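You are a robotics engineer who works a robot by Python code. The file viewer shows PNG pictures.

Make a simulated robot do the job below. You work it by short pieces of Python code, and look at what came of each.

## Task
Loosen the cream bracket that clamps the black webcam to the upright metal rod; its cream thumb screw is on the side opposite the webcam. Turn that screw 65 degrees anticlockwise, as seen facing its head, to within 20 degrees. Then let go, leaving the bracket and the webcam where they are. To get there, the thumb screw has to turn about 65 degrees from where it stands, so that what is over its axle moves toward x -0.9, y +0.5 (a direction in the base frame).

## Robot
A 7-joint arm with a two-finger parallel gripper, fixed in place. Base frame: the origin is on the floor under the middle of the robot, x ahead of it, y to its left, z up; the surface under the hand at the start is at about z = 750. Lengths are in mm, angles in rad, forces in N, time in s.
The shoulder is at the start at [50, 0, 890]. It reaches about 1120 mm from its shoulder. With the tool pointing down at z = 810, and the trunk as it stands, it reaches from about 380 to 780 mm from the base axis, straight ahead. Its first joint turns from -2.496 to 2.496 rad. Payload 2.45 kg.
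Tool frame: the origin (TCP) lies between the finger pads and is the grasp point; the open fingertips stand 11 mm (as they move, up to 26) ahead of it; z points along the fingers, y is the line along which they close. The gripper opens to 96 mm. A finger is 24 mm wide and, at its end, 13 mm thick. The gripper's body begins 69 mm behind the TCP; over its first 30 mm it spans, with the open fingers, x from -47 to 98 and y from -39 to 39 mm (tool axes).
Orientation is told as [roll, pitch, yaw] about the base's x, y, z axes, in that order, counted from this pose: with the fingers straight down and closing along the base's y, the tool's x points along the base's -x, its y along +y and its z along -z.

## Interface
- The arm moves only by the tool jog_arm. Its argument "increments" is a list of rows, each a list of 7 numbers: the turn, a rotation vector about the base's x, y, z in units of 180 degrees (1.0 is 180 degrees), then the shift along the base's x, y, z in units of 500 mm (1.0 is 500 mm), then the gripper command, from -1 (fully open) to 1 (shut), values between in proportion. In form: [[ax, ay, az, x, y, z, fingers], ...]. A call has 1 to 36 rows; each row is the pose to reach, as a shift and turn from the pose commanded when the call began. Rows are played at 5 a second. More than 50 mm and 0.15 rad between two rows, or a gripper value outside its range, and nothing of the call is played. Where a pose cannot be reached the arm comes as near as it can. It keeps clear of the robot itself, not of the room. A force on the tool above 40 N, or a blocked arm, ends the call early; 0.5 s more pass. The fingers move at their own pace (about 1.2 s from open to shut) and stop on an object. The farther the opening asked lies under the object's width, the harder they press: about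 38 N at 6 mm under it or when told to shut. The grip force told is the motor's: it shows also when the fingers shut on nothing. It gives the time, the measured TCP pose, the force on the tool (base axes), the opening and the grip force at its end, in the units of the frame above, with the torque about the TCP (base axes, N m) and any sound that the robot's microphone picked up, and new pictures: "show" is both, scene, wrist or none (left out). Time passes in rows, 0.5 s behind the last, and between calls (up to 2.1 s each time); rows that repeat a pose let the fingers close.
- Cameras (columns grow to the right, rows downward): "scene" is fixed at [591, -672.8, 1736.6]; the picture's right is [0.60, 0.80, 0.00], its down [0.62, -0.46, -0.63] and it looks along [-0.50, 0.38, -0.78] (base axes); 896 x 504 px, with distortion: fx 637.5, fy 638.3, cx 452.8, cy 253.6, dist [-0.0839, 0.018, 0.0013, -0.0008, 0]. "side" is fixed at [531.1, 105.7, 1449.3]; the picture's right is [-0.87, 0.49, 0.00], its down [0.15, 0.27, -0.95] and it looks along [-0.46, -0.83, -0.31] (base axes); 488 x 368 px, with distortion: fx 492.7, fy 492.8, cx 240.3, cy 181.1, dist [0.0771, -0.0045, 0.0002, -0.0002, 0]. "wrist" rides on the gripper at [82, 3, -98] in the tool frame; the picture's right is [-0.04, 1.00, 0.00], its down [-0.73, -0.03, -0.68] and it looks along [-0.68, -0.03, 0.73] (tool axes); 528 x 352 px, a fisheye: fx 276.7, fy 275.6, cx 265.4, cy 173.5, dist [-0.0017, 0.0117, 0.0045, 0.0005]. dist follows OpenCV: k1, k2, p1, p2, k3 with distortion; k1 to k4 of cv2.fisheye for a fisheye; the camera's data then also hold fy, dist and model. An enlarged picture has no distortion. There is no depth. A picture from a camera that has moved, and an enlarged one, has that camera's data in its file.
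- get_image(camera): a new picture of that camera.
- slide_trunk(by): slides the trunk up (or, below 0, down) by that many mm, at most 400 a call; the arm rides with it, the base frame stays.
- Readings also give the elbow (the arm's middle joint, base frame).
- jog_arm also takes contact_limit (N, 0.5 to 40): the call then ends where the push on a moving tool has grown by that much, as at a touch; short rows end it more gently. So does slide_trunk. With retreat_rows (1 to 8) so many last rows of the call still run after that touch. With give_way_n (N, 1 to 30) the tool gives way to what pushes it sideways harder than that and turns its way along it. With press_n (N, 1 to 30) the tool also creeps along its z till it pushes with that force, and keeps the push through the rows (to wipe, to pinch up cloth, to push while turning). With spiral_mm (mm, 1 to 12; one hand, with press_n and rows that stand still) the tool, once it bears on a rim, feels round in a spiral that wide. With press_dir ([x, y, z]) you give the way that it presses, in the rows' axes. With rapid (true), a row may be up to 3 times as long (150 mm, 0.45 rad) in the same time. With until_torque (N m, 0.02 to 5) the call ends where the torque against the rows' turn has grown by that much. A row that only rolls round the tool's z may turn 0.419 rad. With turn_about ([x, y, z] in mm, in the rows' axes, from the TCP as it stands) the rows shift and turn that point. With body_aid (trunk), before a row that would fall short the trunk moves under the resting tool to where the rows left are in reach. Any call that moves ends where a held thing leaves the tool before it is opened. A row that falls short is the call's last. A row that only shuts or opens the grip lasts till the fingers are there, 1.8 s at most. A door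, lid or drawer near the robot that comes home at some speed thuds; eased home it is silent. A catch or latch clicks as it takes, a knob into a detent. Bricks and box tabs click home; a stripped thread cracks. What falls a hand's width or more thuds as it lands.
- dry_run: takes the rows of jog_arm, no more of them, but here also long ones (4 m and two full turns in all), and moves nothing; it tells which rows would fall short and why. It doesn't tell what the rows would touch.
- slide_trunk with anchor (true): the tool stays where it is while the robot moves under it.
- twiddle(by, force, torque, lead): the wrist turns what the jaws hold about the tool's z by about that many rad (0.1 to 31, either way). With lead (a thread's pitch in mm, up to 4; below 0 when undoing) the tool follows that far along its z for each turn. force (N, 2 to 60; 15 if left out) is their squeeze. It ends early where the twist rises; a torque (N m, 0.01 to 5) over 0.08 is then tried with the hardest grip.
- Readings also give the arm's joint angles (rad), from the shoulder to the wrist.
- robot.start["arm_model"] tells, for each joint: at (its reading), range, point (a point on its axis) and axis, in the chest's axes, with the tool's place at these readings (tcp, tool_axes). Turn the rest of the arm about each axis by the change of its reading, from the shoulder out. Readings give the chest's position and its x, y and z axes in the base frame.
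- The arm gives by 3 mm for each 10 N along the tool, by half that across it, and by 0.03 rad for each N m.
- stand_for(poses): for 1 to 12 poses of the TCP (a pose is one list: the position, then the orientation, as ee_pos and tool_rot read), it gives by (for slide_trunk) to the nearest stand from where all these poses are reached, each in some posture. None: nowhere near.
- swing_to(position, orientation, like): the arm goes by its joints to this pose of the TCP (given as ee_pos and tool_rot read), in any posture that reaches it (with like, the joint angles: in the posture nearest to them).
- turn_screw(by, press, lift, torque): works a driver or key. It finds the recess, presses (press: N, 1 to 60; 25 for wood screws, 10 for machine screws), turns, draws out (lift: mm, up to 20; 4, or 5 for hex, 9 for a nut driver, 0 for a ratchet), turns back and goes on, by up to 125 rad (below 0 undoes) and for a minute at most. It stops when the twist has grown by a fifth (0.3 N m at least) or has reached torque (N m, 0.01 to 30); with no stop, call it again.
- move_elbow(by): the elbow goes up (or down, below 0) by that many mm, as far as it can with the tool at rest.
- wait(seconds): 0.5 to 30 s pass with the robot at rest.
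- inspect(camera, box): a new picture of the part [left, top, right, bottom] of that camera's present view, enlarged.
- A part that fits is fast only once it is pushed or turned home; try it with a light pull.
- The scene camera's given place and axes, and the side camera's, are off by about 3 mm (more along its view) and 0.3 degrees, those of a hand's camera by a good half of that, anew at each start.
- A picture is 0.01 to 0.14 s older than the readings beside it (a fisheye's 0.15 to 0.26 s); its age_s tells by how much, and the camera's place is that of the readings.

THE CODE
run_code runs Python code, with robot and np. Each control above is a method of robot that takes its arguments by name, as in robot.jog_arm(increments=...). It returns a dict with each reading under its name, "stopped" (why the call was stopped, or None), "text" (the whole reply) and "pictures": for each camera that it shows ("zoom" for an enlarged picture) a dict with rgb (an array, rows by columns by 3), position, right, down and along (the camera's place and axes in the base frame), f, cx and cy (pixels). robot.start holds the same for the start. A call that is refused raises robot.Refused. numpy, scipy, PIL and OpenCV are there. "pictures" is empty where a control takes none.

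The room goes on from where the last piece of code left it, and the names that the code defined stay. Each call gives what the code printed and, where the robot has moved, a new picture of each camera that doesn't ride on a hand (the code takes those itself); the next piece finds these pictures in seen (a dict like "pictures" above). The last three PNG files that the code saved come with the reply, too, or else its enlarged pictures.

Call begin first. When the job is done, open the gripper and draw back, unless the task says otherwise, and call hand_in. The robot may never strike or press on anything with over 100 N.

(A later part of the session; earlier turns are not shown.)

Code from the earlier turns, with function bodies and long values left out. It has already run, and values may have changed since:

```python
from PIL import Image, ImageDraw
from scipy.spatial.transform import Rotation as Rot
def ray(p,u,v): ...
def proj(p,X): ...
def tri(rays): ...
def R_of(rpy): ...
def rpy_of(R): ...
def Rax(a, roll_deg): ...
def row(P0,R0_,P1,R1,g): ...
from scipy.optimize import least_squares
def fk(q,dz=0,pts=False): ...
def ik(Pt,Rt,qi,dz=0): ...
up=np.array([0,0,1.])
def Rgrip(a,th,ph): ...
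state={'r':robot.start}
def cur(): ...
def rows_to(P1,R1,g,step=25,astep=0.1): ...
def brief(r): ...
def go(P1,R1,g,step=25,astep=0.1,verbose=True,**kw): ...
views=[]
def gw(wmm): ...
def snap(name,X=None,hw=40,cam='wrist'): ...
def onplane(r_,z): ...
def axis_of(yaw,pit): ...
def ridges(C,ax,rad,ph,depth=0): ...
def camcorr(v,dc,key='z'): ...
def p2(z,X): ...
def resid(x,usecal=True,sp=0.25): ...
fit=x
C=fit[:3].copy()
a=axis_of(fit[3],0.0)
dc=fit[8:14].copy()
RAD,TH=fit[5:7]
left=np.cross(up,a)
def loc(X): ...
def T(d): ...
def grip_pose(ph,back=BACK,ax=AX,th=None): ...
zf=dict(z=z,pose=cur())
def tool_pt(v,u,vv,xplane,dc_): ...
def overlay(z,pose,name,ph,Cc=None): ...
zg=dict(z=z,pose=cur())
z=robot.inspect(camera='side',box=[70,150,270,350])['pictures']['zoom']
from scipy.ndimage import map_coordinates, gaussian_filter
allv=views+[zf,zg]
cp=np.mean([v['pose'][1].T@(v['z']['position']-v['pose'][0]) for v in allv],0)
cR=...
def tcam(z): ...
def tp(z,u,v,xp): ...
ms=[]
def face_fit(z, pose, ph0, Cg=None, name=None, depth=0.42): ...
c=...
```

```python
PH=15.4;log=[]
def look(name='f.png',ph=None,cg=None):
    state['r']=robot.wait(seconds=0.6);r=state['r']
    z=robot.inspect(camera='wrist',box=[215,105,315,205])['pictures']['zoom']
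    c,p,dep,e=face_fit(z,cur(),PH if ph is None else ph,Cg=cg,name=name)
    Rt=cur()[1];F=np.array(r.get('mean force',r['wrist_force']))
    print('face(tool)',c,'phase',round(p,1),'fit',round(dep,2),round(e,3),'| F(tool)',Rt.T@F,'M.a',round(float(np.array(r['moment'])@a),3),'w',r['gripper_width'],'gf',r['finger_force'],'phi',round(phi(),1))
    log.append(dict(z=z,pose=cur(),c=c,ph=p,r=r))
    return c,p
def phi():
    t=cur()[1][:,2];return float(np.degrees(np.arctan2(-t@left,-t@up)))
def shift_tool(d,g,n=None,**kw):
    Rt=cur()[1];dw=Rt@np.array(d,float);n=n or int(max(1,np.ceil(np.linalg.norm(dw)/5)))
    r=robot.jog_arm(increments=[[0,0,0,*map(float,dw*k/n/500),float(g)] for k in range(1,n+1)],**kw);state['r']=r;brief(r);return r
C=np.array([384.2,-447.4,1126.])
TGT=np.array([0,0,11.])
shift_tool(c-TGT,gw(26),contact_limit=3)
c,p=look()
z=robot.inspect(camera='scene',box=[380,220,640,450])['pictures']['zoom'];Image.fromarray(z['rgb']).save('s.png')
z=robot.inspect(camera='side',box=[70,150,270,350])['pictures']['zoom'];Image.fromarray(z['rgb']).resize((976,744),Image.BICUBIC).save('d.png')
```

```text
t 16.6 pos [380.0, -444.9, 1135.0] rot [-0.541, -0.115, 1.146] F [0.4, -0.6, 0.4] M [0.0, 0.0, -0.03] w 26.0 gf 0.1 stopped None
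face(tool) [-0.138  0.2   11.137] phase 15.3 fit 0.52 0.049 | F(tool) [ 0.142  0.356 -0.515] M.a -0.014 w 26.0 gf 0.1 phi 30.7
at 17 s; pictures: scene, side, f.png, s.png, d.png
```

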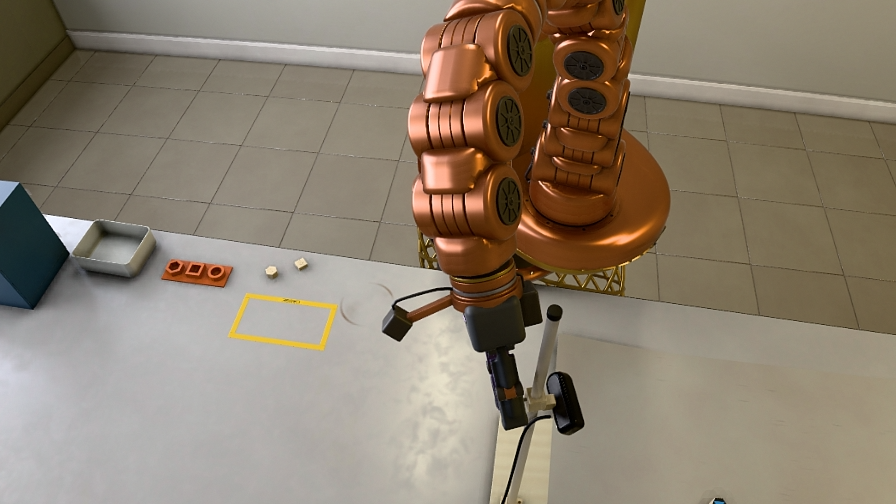

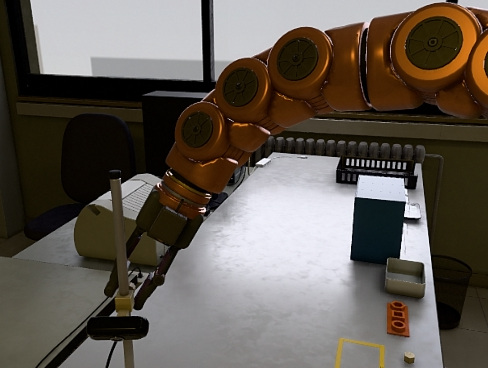

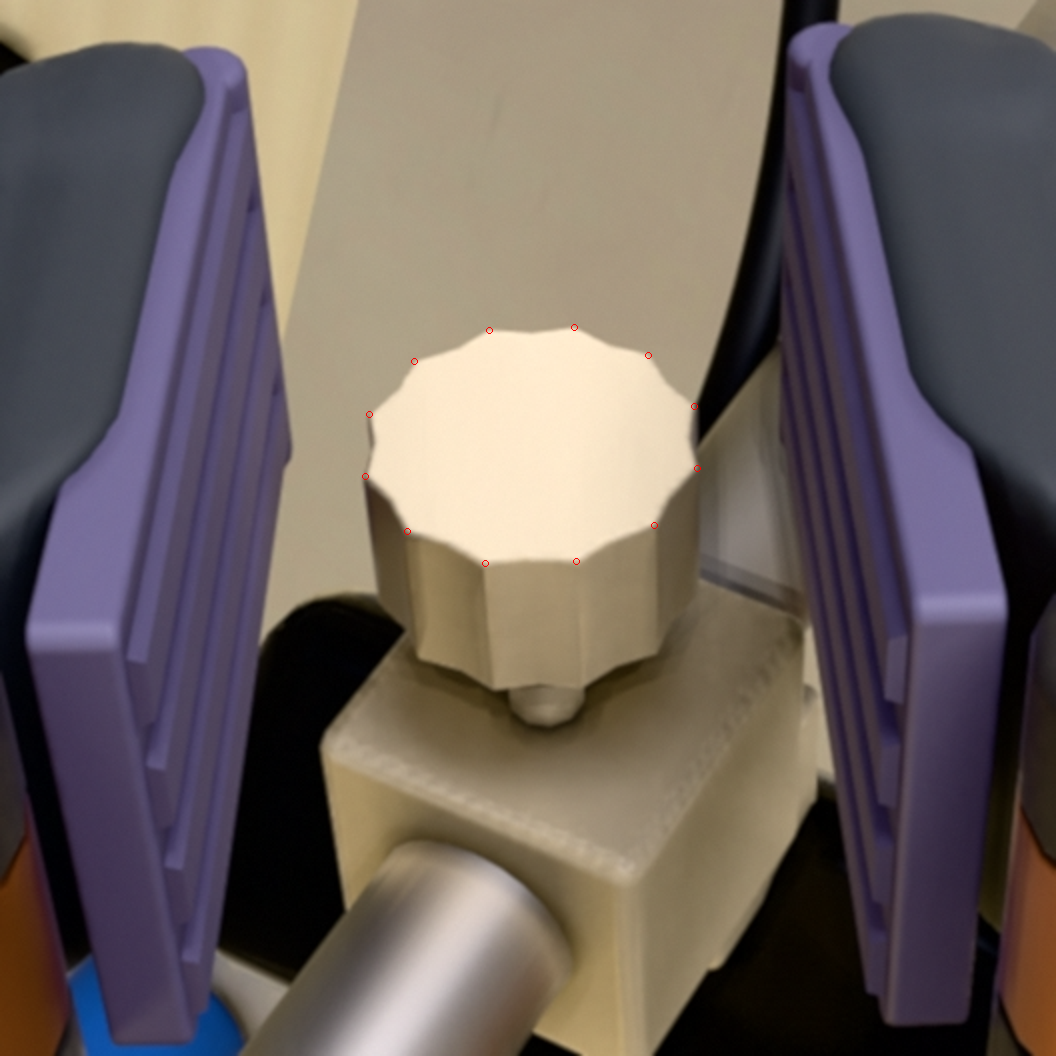

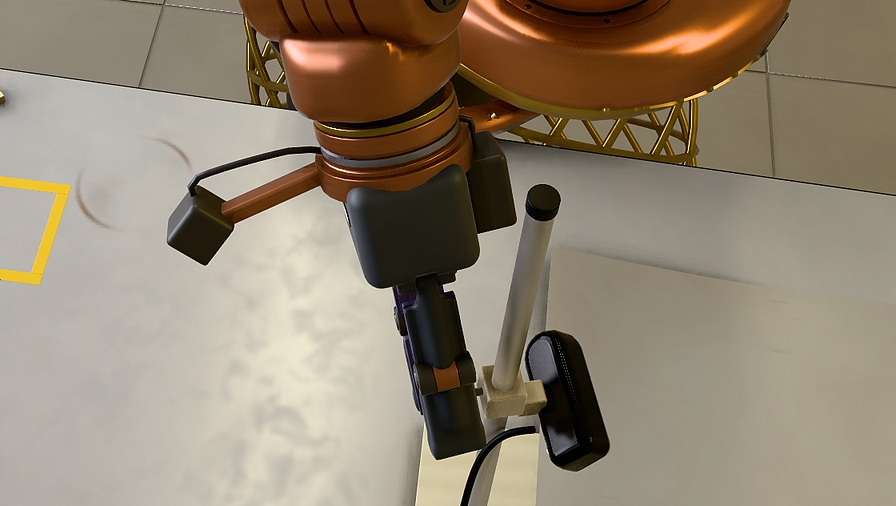

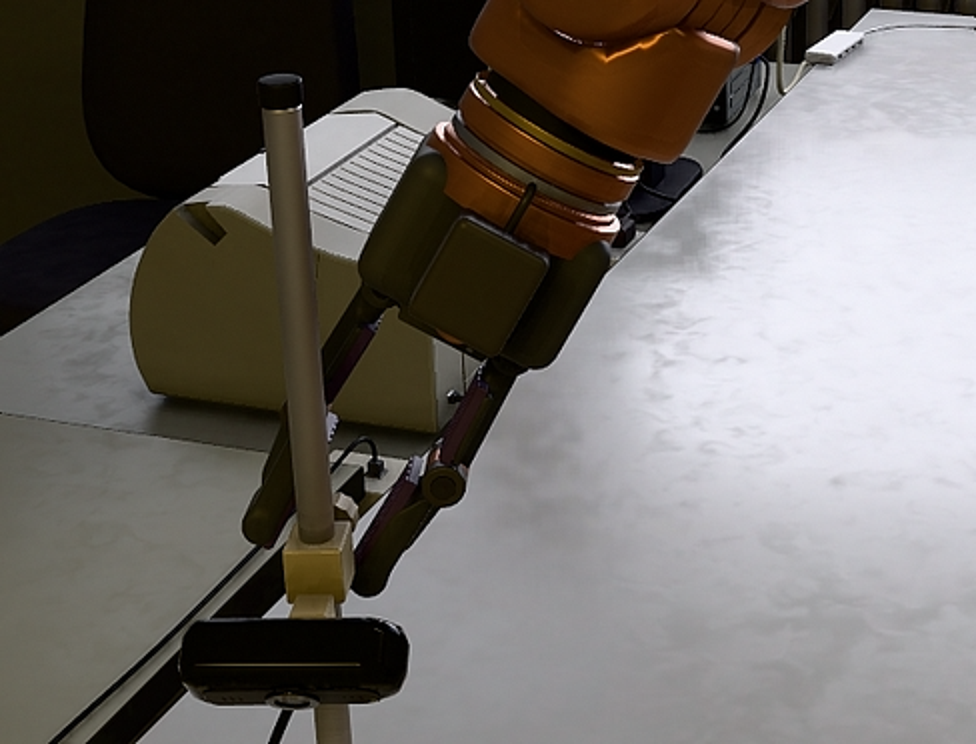

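```python
PIV=np.array([0.,0,11])
def swing(deg,g,dstep=2.5,extra=np.zeros(3),**kw):
    Pt,Rt=cur();pv=Rt@PIV;n=int(max(1,np.ceil(abs(deg)/dstep)));rows=[]
    for k in range(1,n+1):
        rv=-a*np.radians(deg)*k/n;d=pv-Rot.from_rotvec(rv).apply(pv)+np.array(extra)*k/n
        rows.append([*map(float,rv/np.pi),*map(float,d/500),float(g)])
    d=robot.dry_run(increments=rows)
    if 'would fall short' in d['text']: print('DRY',d['text']);return None
    r=robot.jog_arm(increments=rows,**kw);state['r']=r;brief(r);return r
for d in (17.5,17.5,-17.5,-17.5):
    r=swing(d,gw(26),contact_limit=3)
    c,p=look(name=f'f{len(log)}.png')
    print(state['r']['joint angles'])
    if r is None or r['stopped']: break
```

```text
t 19.0 pos [377.7, -445.0, 1132.3] rot [-0.84, -0.094, 1.178] F [-0.4, 0.5, 0.4] M [0.02, 0.01, -0.02] w 26.0 gf 0.1 stopped None
face(tool) [ 0.008 -0.445 10.859] phase 14.8 fit 0.51 0.049 | F(tool) [ 0.057 -0.015 -0.473] M.a 0.027 w 26.0 gf 0.1 phi 47.8
[0.977, 0.037, 0.328, 0.452, 0.007, 0.206, -2.402]
t 21.4 pos [375.2, -443.2, 1130.8] rot [-1.15, -0.061, 1.199] F [0.1, -0.3, 0.5] M [0.0, -0.01, 0.01] w 26.0 gf 0.0 stopped None
face(tool) [ 0.285 -0.863 11.096] phase 15.3 fit 0.52 0.05 | F(tool) [ 0.057 -0.116 -0.118] M.a -0.001 w 26.0 gf 0.0 phi 65.7
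[1.089, 0.024, 0.553, 0.525, -0.157, 0.087, -2.635]
t 23.8 pos [376.2, -445.2, 1134.0] rot [-0.847, -0.097, 1.182] F [0.7, 1.0, 0.7] M [0.02, -0.01, -0.01] w 26.0 gf 0.1 stopped None
face(tool) [-0.449 -0.174 11.531] phase 14.8 fit 0.49 0.047 | F(tool) [-0.118 -0.211  0.407] M.a -0.023 w 26.0 gf 0.1 phi 48.2
[0.988, 0.038, 0.323, 0.454, 0.042, 0.206, -2.435]
t 26.3 pos [378.1, -445.3, 1136.2] rot [-0.539, -0.116, 1.146] F [-0.2, 0.4, 0.6] M [0.01, -0.03, 0.01] w 26.0 gf 0.2 stopped None
face(tool) [ 0.366  0.057 11.065] phase 15.4 fit 0.54 0.048 | F(tool) [ 0.651 -0.097  0.499] M.a 0.032 w 26.0 gf 0.1 phi 30.8
[0.949, 0.082, 0.169, 0.367, 0.094, 0.347, -2.244]
at 27 s; pictures: scene, side, f2.png, f3.png, f4.png
```

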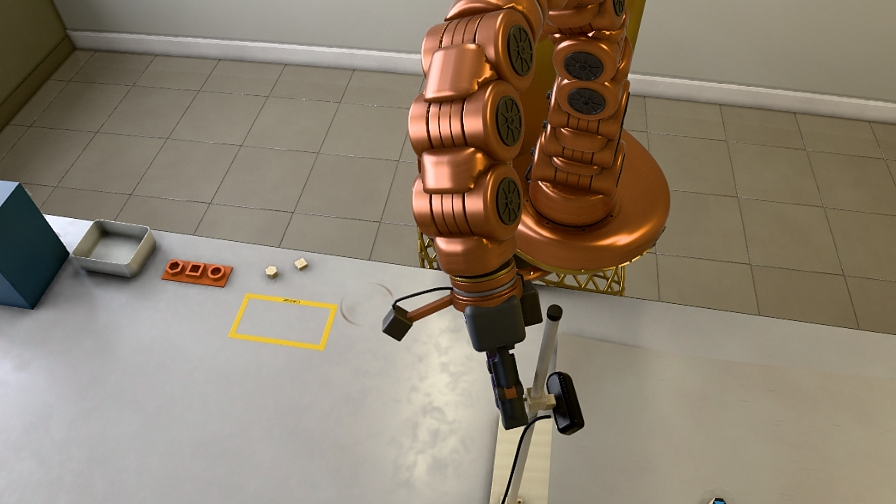

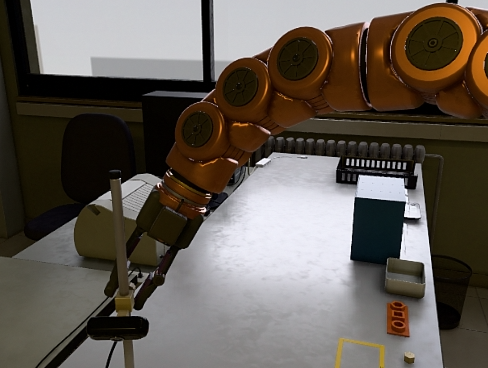

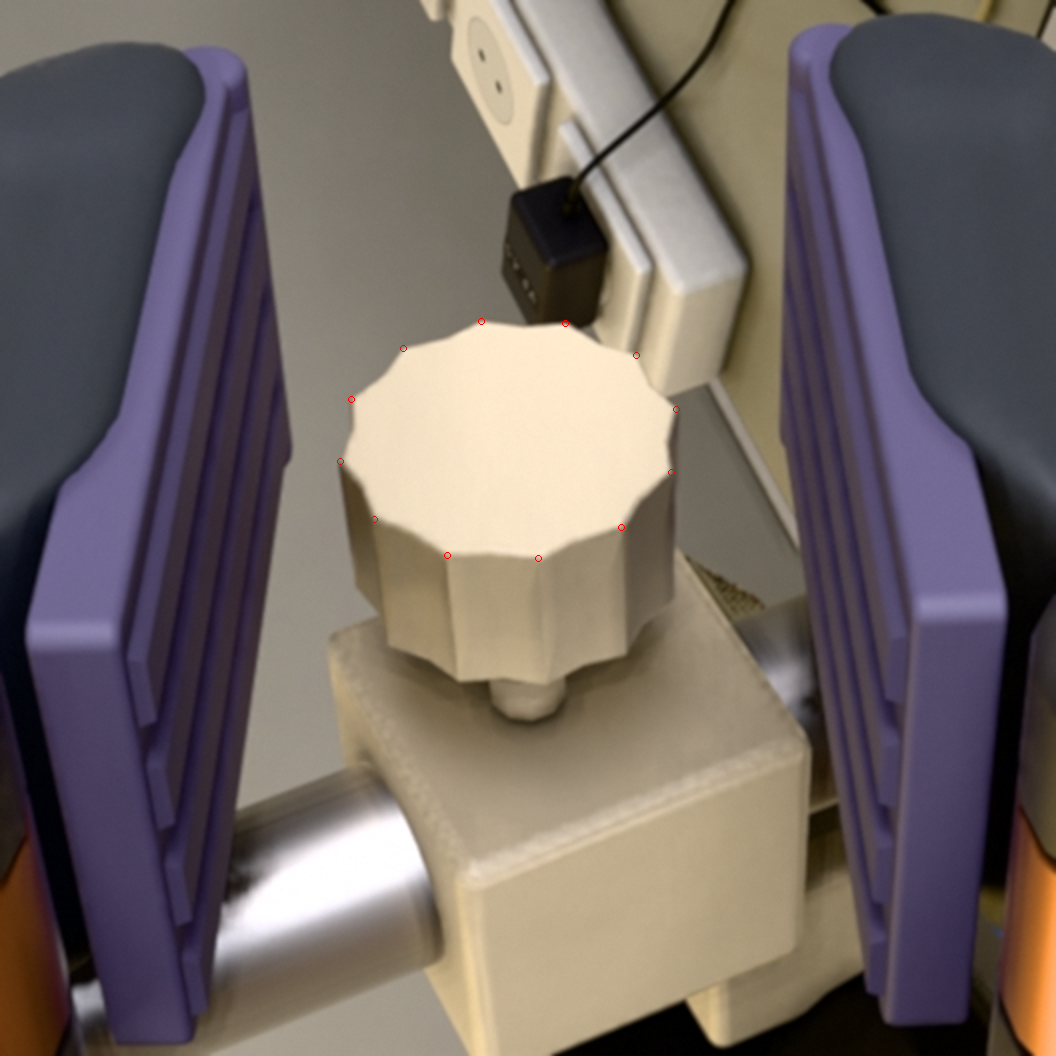

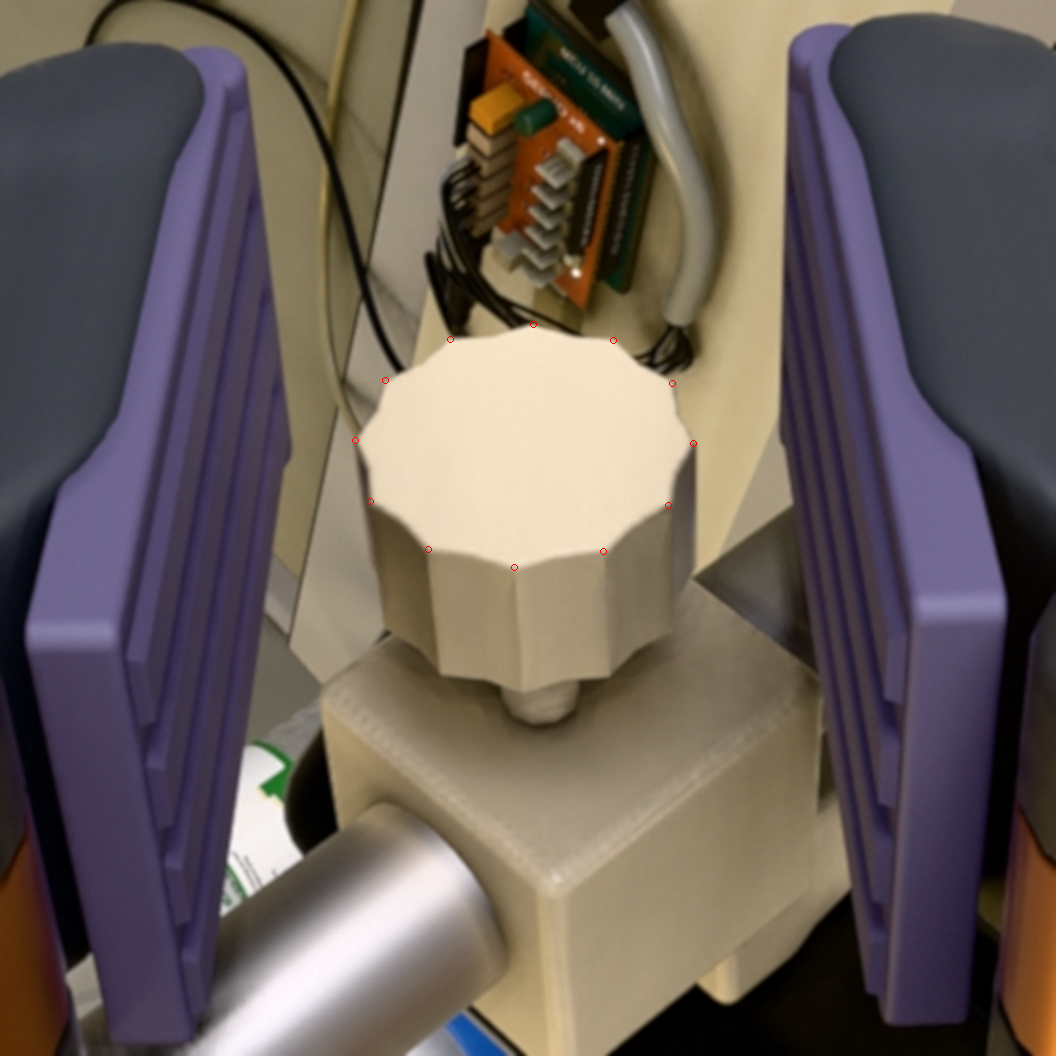

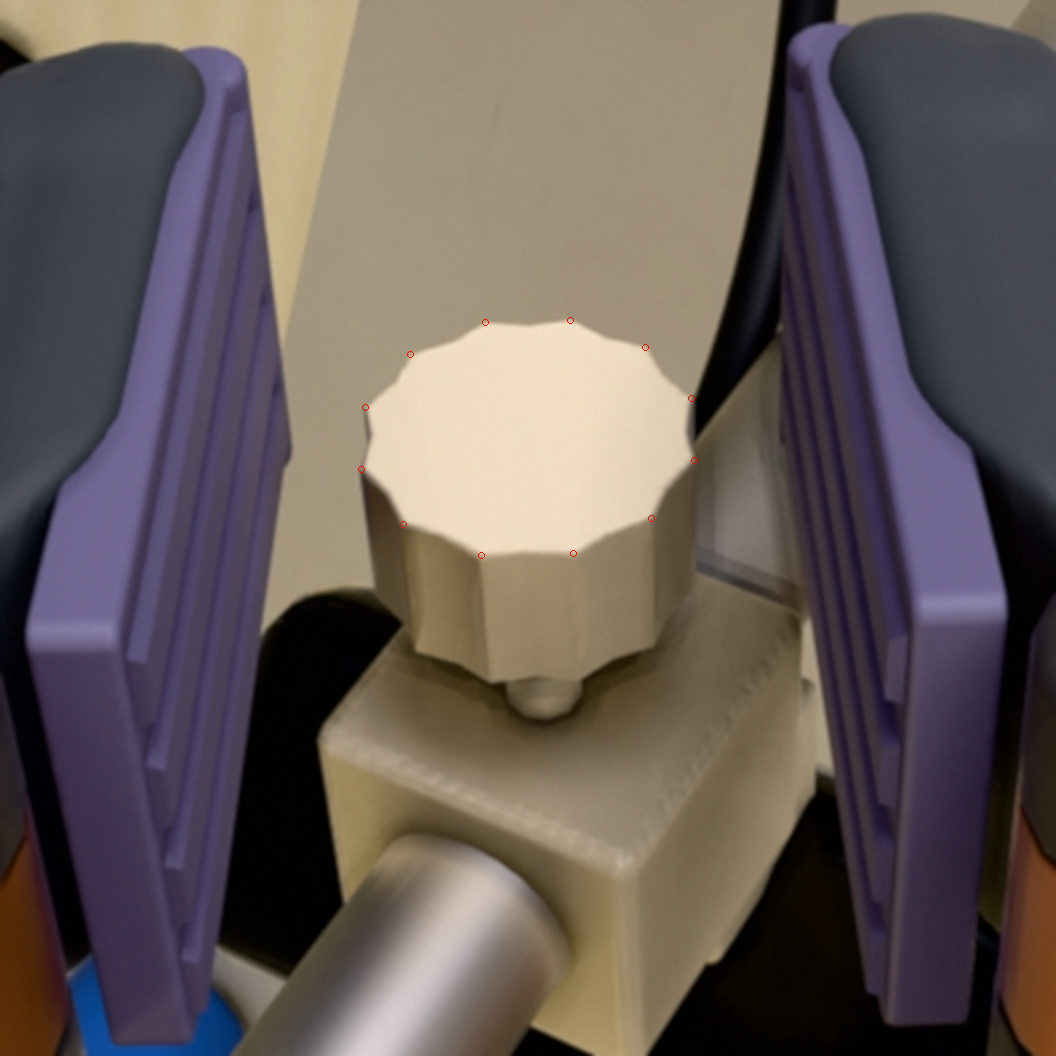

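```python
PIV=np.array([0,0,9.5])
zs0=robot.inspect(camera='scene',box=[480,290,600,504])['pictures']['zoom']
def grip(w0,w1,n):
    rows=[[0,0,0,0,0,0,float(gw(w0+(w1-w0)*k/n))] for k in range(1,n+1)]
    rows+=[rows[-1]]*2
    r=robot.jog_arm(increments=rows);state['r']=r;brief(r);return r
grip(26,19,2);c,p=look(name='g0.png')
grip(19,14.5,1);c,p=look(name='g1.png')
```

```text
t 27.8 pos [378.2, -445.6, 1136.2] rot [-0.541, -0.115, 1.145] F [-0.3, -0.1, -0.6] M [0.0, 0.0, 0.01] w 19.1 gf 0.2 stopped None
face(tool) [ 0.137 -0.122 11.046] phase 15.3 fit 0.53 0.056 | F(tool) [-0.122 -0.048 -0.072] M.a 0.041 w 19.1 gf 0.0 phi 30.8
t 29.4 pos [378.2, -445.6, 1136.0] rot [-0.541, -0.115, 1.145] F [-0.7, 0.5, -0.6] M [0.04, -0.02, -0.02] w 15.1 gf 3.5 stopped None
face(tool) [-0.473 -0.127 11.749] phase 15.4 fit 0.46 0.05 | F(tool) [-0.306  0.044 -0.044] M.a 0.0 w 15.1 gf 3.5 phi 30.8
at 30 s; pictures: scene, side, g0.png, g1.png
```

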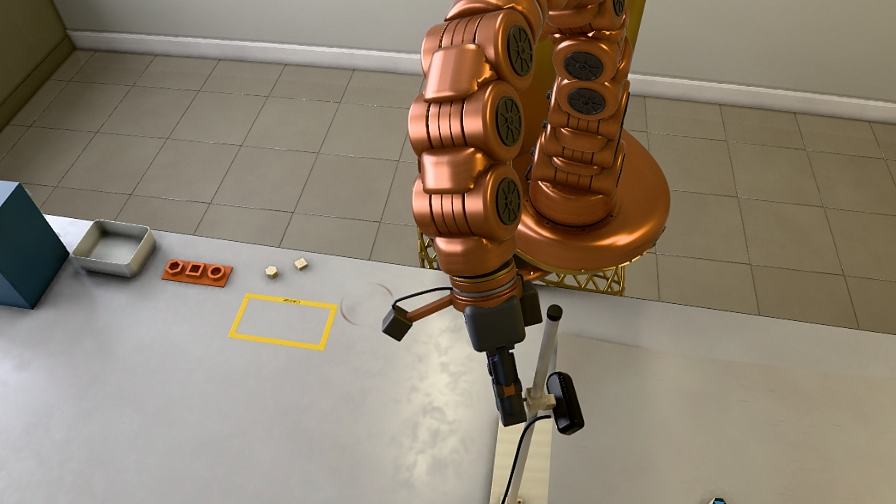

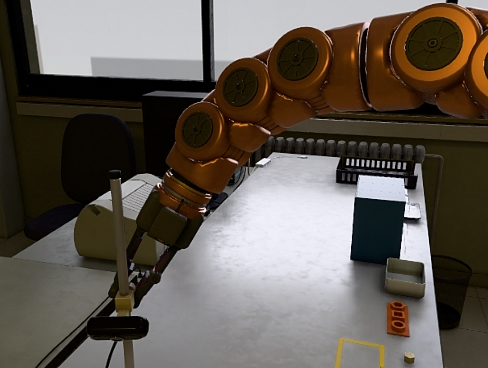

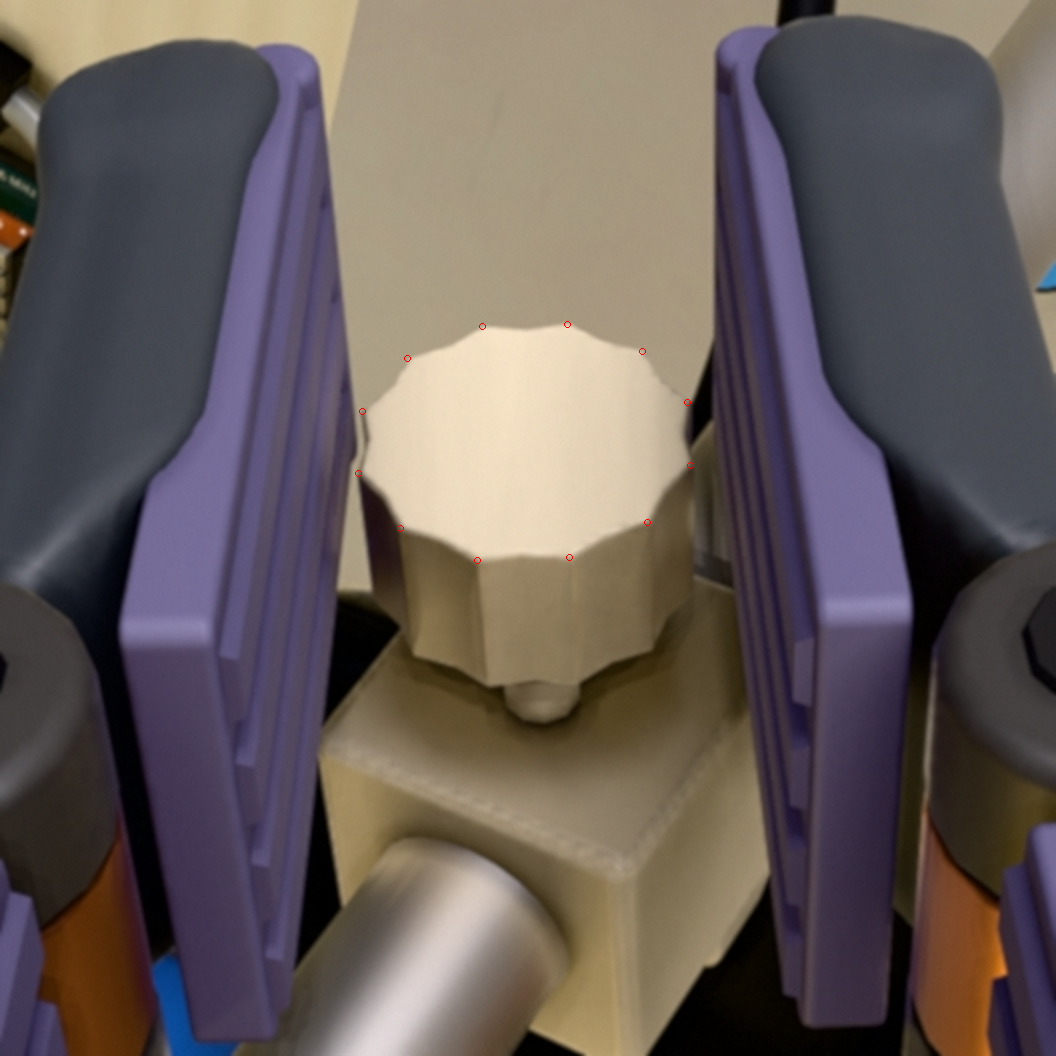

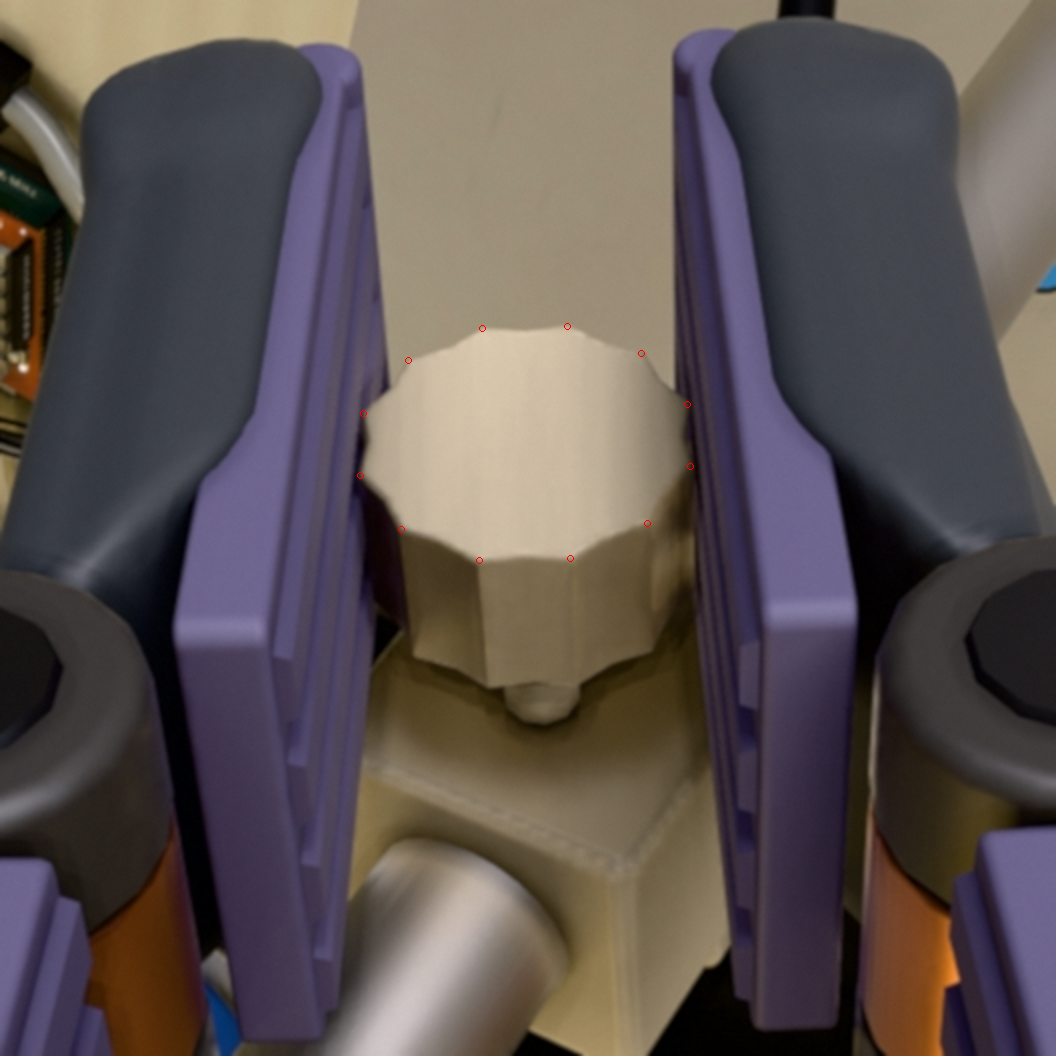

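```python
GW=10.0
grip(14.5,GW,1);c,p=look(name='g0.png')
r=swing(7,gw(GW),dstep=1.4,contact_limit=8)
print(r['text'])
c,p=look(name='g1.png',ph=PH+6)
```

```text
t 31.2 pos [378.2, -445.7, 1136.0] rot [-0.541, -0.115, 1.145] F [0.4, 1.6, 0.8] M [0.01, 0.03, 0.04] w 15.1 gf 24.7 stopped None
face(tool) [-0.728 -0.144 12.062] phase 15.4 fit 0.44 0.064 | F(tool) [-0.468 -0.654 -0.19 ] M.a -0.027 w 15.1 gf 25.8 phi 30.8
t 33.2 pos [377.7, -445.6, 1134.3] rot [-0.662, -0.109, 1.159] F [-1.6, -0.1, 4.1] M [0.0, 0.02, -0.07] w 15.1 gf 24.9 stopped None
t: 33.2
ee_pos: [377.7, -445.6, 1134.3]
tool_rot: [-0.662, -0.109, 1.159]
wrist_force: [-1.6, -0.1, 4.1]
moment: [0.0, 0.02, -0.07]
gripper_width: 15.1
finger_force: 24.9
joint angles: [0.955, 0.061, 0.225, 0.403, 0.073, 0.288, -2.306]
elbow: [88.1, -231.9, 1403.5]
joints allow a turn about the tool's z of: [5.76, -1.047]
trunk travel left (down, up): [-550.0, 90.0]
chest position: [0.4, -0.2, 975.3]
chest axes: [[1.0, 0.0, 0.0001], [0.0, 1.0, 0.0001], [-0.0001, -0.0001, 1.0]]
face(tool) [-0.922 -0.157 12.294] phase 22.2 fit 0.45 0.055 | F(tool) [ 0.649 -1.74  -1.632] M.a -0.006 w 15.1 gf 24.9 phi 37.5
at 34 s; pictures: scene, side, g0.png, g1.png
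```

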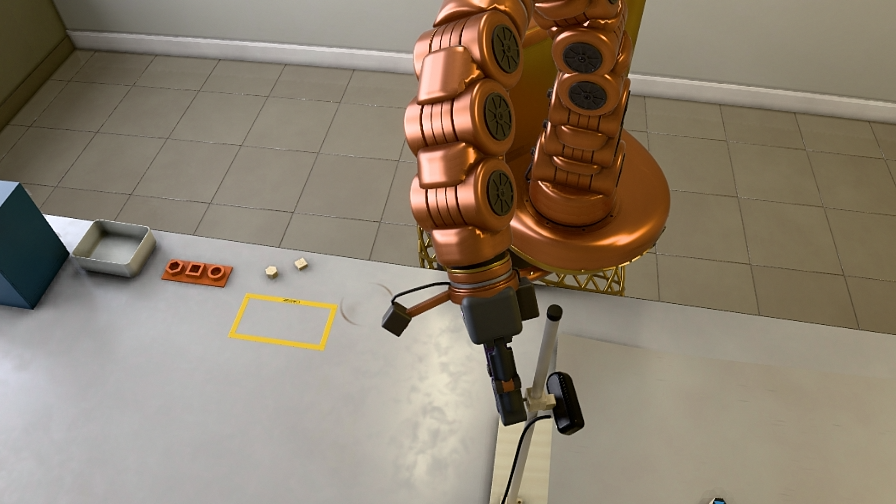

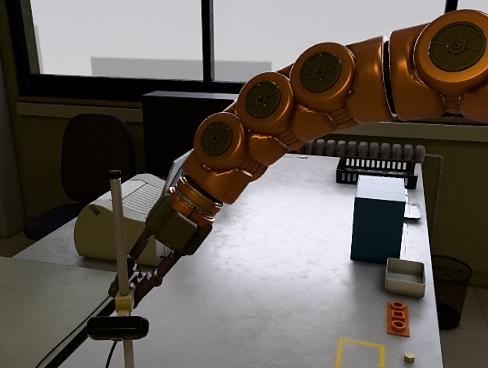

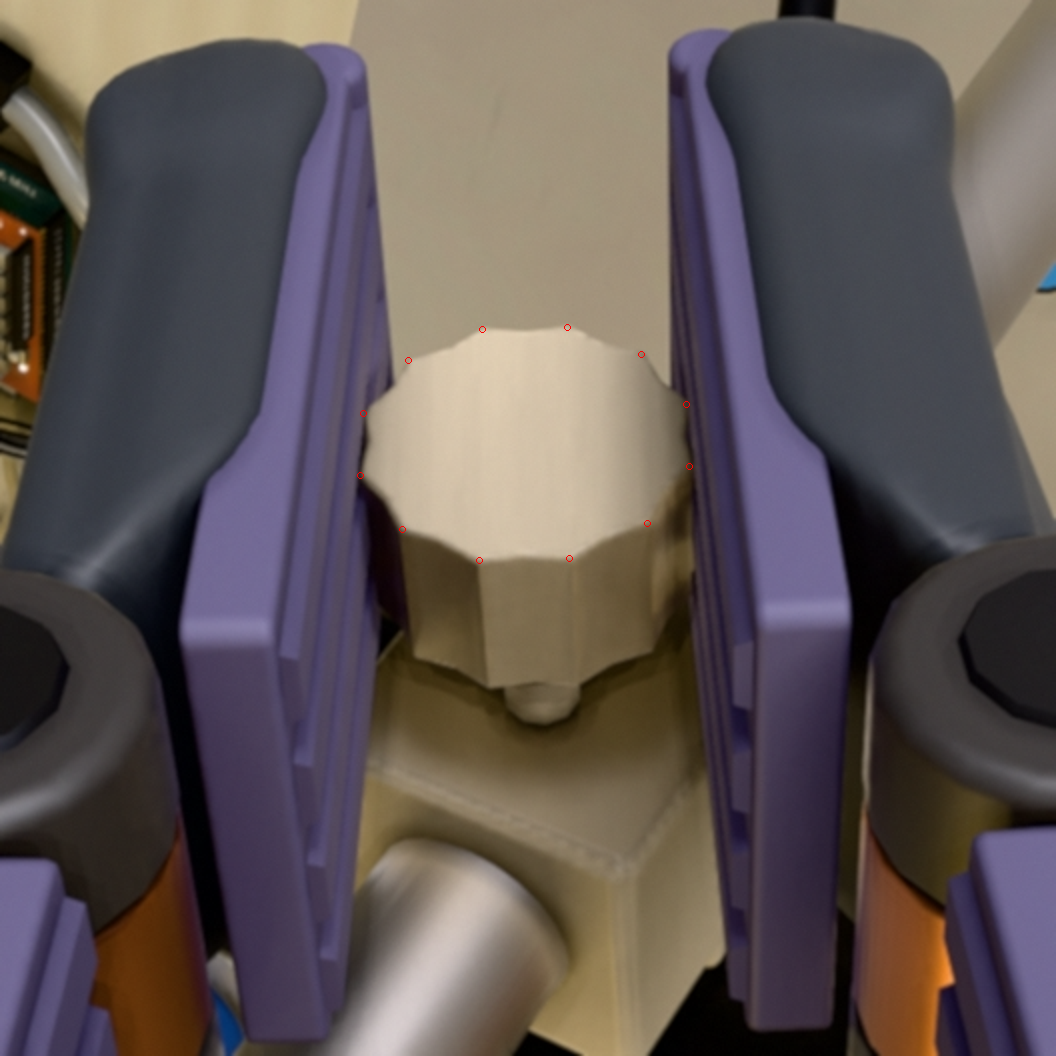

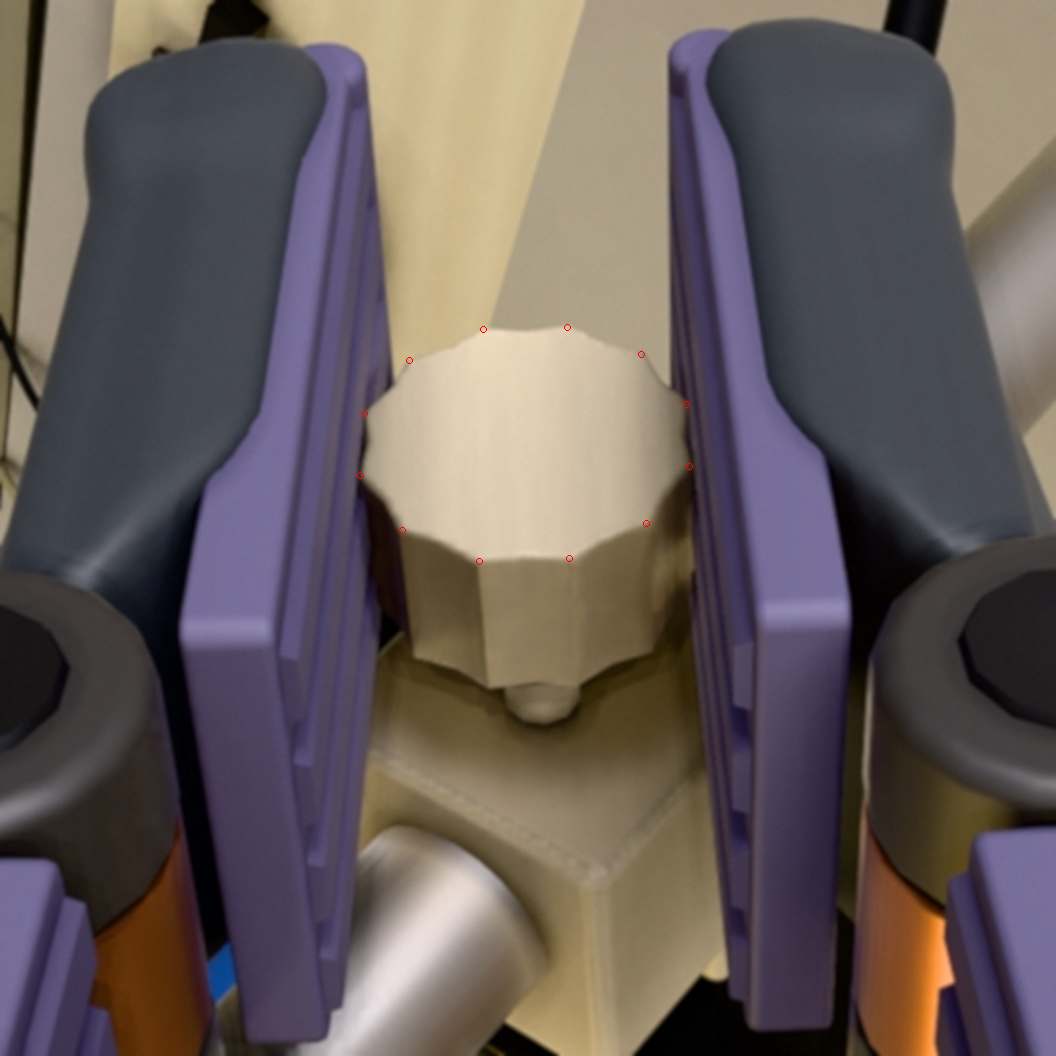

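```python
PHc=p
def stroke(steps):
    global PHc
    for d in steps:
        F=np.array(state['r'].get('mean force',[0,0,0]))
        ex=np.clip(F*0.07,-0.4,0.4)
        r=swing(d,gw(GW),dstep=1.4,extra=ex,contact_limit=8)
        if r is None: return False
        c,p=look(name='g1.png',ph=PHc+d)
        p=PHc+d+((p-PHc-d+15)%30-15);slip=PHc+d-p;PHc=p
        print('   turned so far',round(PHc-PH,1))
        if r['stopped'] or abs(slip)>3 or np.linalg.norm(state['r']['mean force'])>7: print('halt');return False
    return True
stroke([7,7,7,7])
z=robot.inspect(camera='side',box=[70,150,270,350])['pictures']['zoom'];Image.fromarray(z['rgb']).resize((976,744),Image.BICUBIC).save('d.png')
```

```text
t 35.6 pos [378.6, -444.5, 1134.5] rot [-0.778, -0.099, 1.172] F [-1.7, 0.6, -0.2] M [0.09, 0.0, -0.02] w 15.1 gf 24.8 stopped None
face(tool) [-0.483 -0.126 11.788] phase 29.2 fit 0.47 0.057 | F(tool) [ 0.242  1.401 -1.372] M.a 0.027 w 15.1 gf 24.7 phi 44.3
   turned so far 13.8
t 37.6 pos [377.8, -446.1, 1132.4] rot [-0.907, -0.087, 1.182] F [-1.8, 1.1, 0.1] M [-0.11, 0.1, -0.01] w 15.1 gf 25.2 stopped None
face(tool) [-0.261 -0.078 11.515] phase 36.1 fit 0.48 0.053 | F(tool) [-0.502  0.782 -0.94 ] M.a 0.073 w 15.1 gf 24.7 phi 51.5
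   turned so far 20.7
t 39.6 pos [376.0, -444.9, 1133.0] rot [-1.022, -0.07, 1.19] F [-0.9, 0.9, -0.5] M [0.04, -0.04, -0.06] w 15.1 gf 25.6 stopped None
face(tool) [-0.413 -0.07  11.741] phase 42.8 fit 0.47 0.049 | F(tool) [-0.48   0.897 -1.529] M.a 0.01 w 15.1 gf 24.9 phi 58.5
   turned so far 27.4
t 41.5 pos [376.8, -444.6, 1132.0] rot [-1.144, -0.056, 1.196] F [-1.1, 0.5, 0.6] M [-0.11, 0.09, 0.02] w 15.1 gf 25.1 stopped None
face(tool) [-0.493 -0.085 11.883] phase 50.1 fit 0.45 0.054 | F(tool) [ 0.287  0.688 -1.476] M.a 0.028 w 15.1 gf 25.4 phi 65.3
   turned so far 34.7
at 42 s; pictures: scene, side, g1.png, d.png
```

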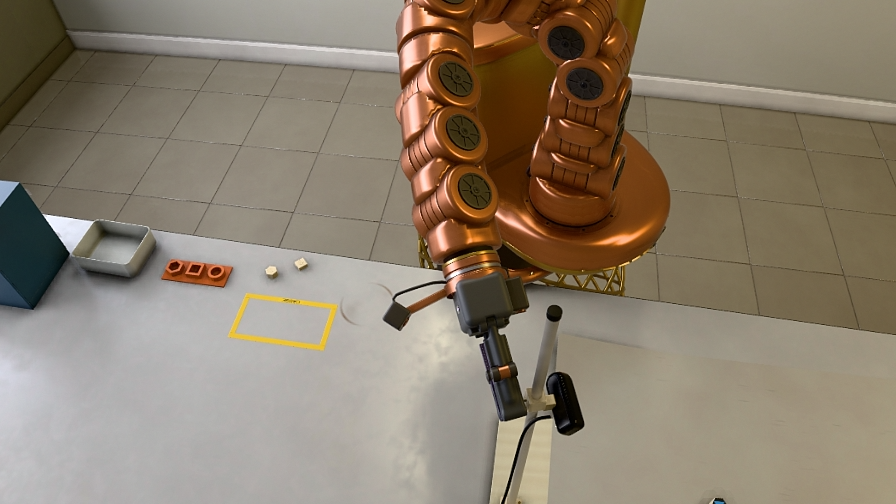

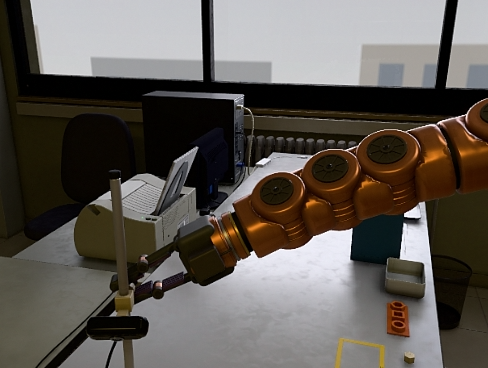

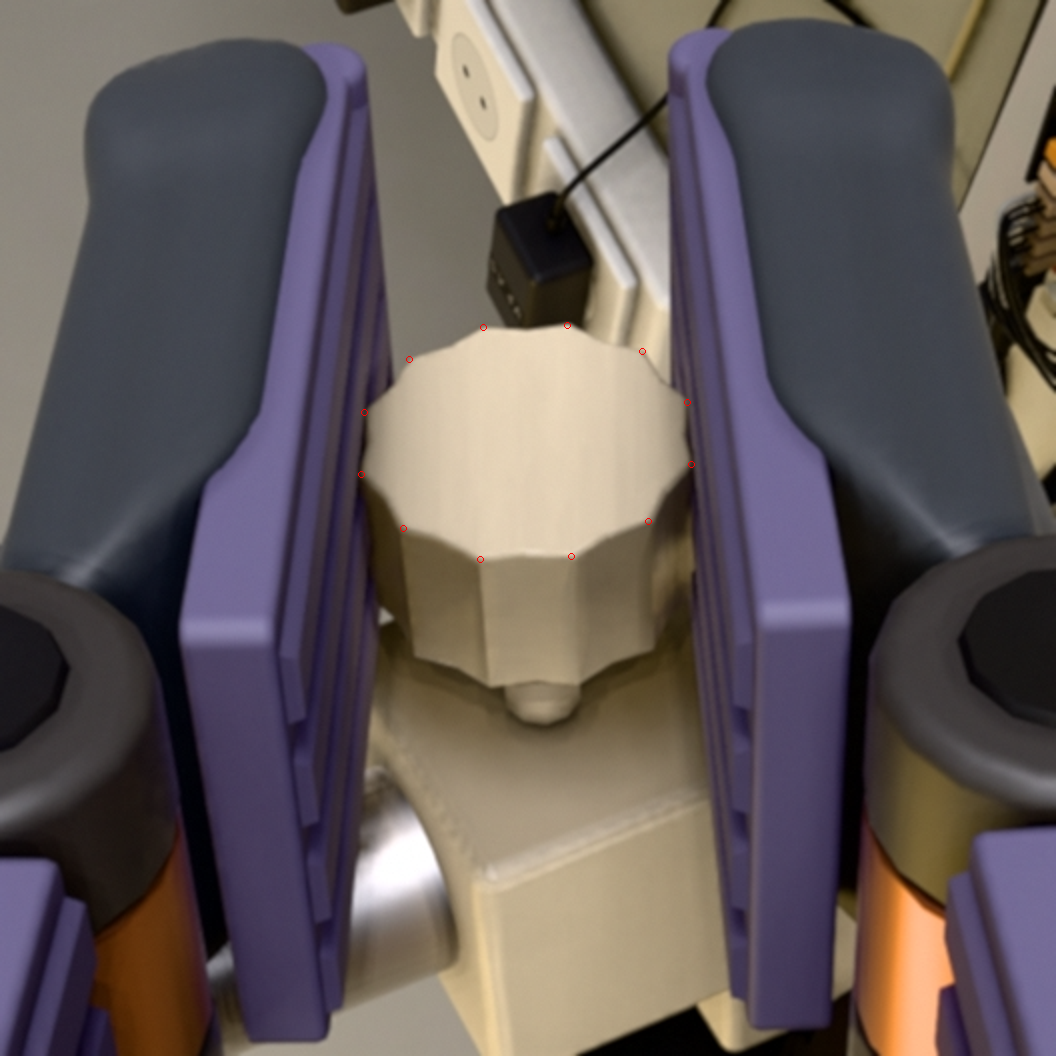

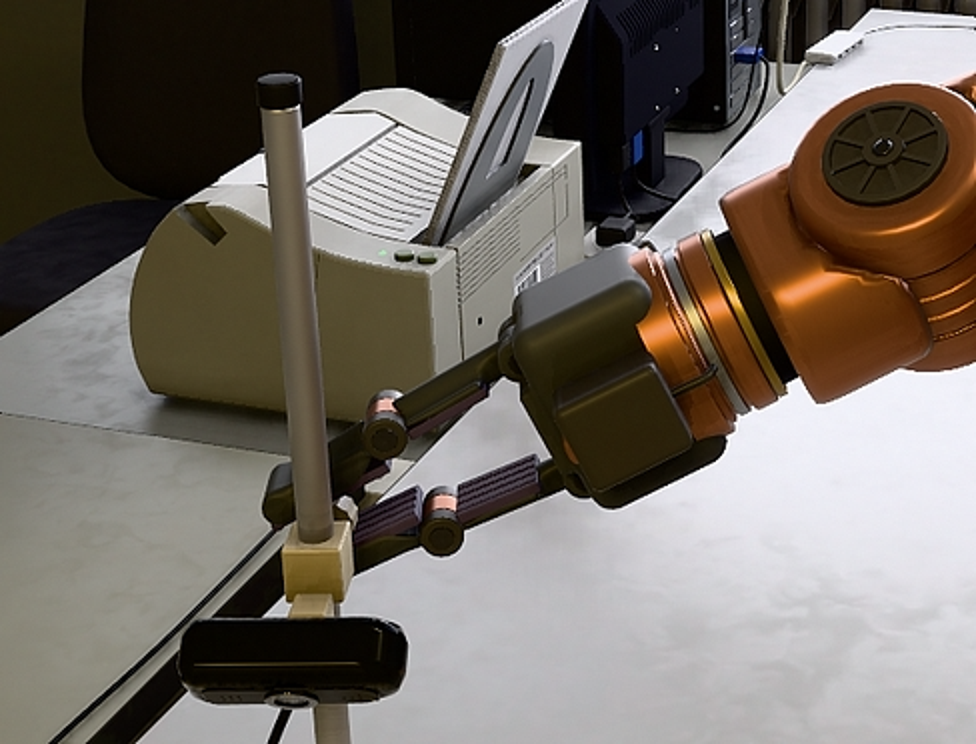

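```python
grip(15,26,3);c,p=look(name='g0.png',ph=PHc)
r=swing(-15,gw(26),contact_limit=3);c,p=look(name='g1.png',ph=PHc)
r=swing(-15,gw(26),contact_limit=3);c,p=look(name='g2.png',ph=PHc)
```

```text
t 44.0 pos [375.3, -443.2, 1131.0] rot [-1.149, -0.055, 1.201] F [0.9, 0.1, 0.1] M [0.01, -0.02, -0.01] w 25.3 gf 0.1 stopped None
face(tool) [-0.083 -0.605 11.853] phase 50.0 fit 0.52 0.048 | F(tool) [ 0.071  0.098 -0.057] M.a 0.037 w 25.3 gf 0.0 phi 65.6
t 46.3 pos [375.9, -444.5, 1133.4] rot [-0.884, -0.085, 1.185] F [0.1, 0.2, 0.2] M [-0.01, -0.04, -0.02] w 25.3 gf 0.0 stopped None
face(tool) [ 0.673 -0.8   11.511] phase 49.9 fit 0.52 0.048 | F(tool) [-0.072  0.011 -0.083] M.a -0.005 w 25.3 gf 0.0 phi 50.5
t 48.6 pos [378.0, -445.4, 1136.5] rot [-0.629, -0.115, 1.156] F [0.8, -0.8, -0.6] M [-0.01, -0.03, 0.0] w 25.3 gf 0.0 stopped None
face(tool) [ 0.394 -0.204 12.165] phase 50.3 fit 0.52 0.05 | F(tool) [-0.142  0.125 -0.083] M.a 0.005 w 25.3 gf 0.0 phi 35.8
at 49 s; pictures: scene, side, g0.png, g1.png, g2.png
```

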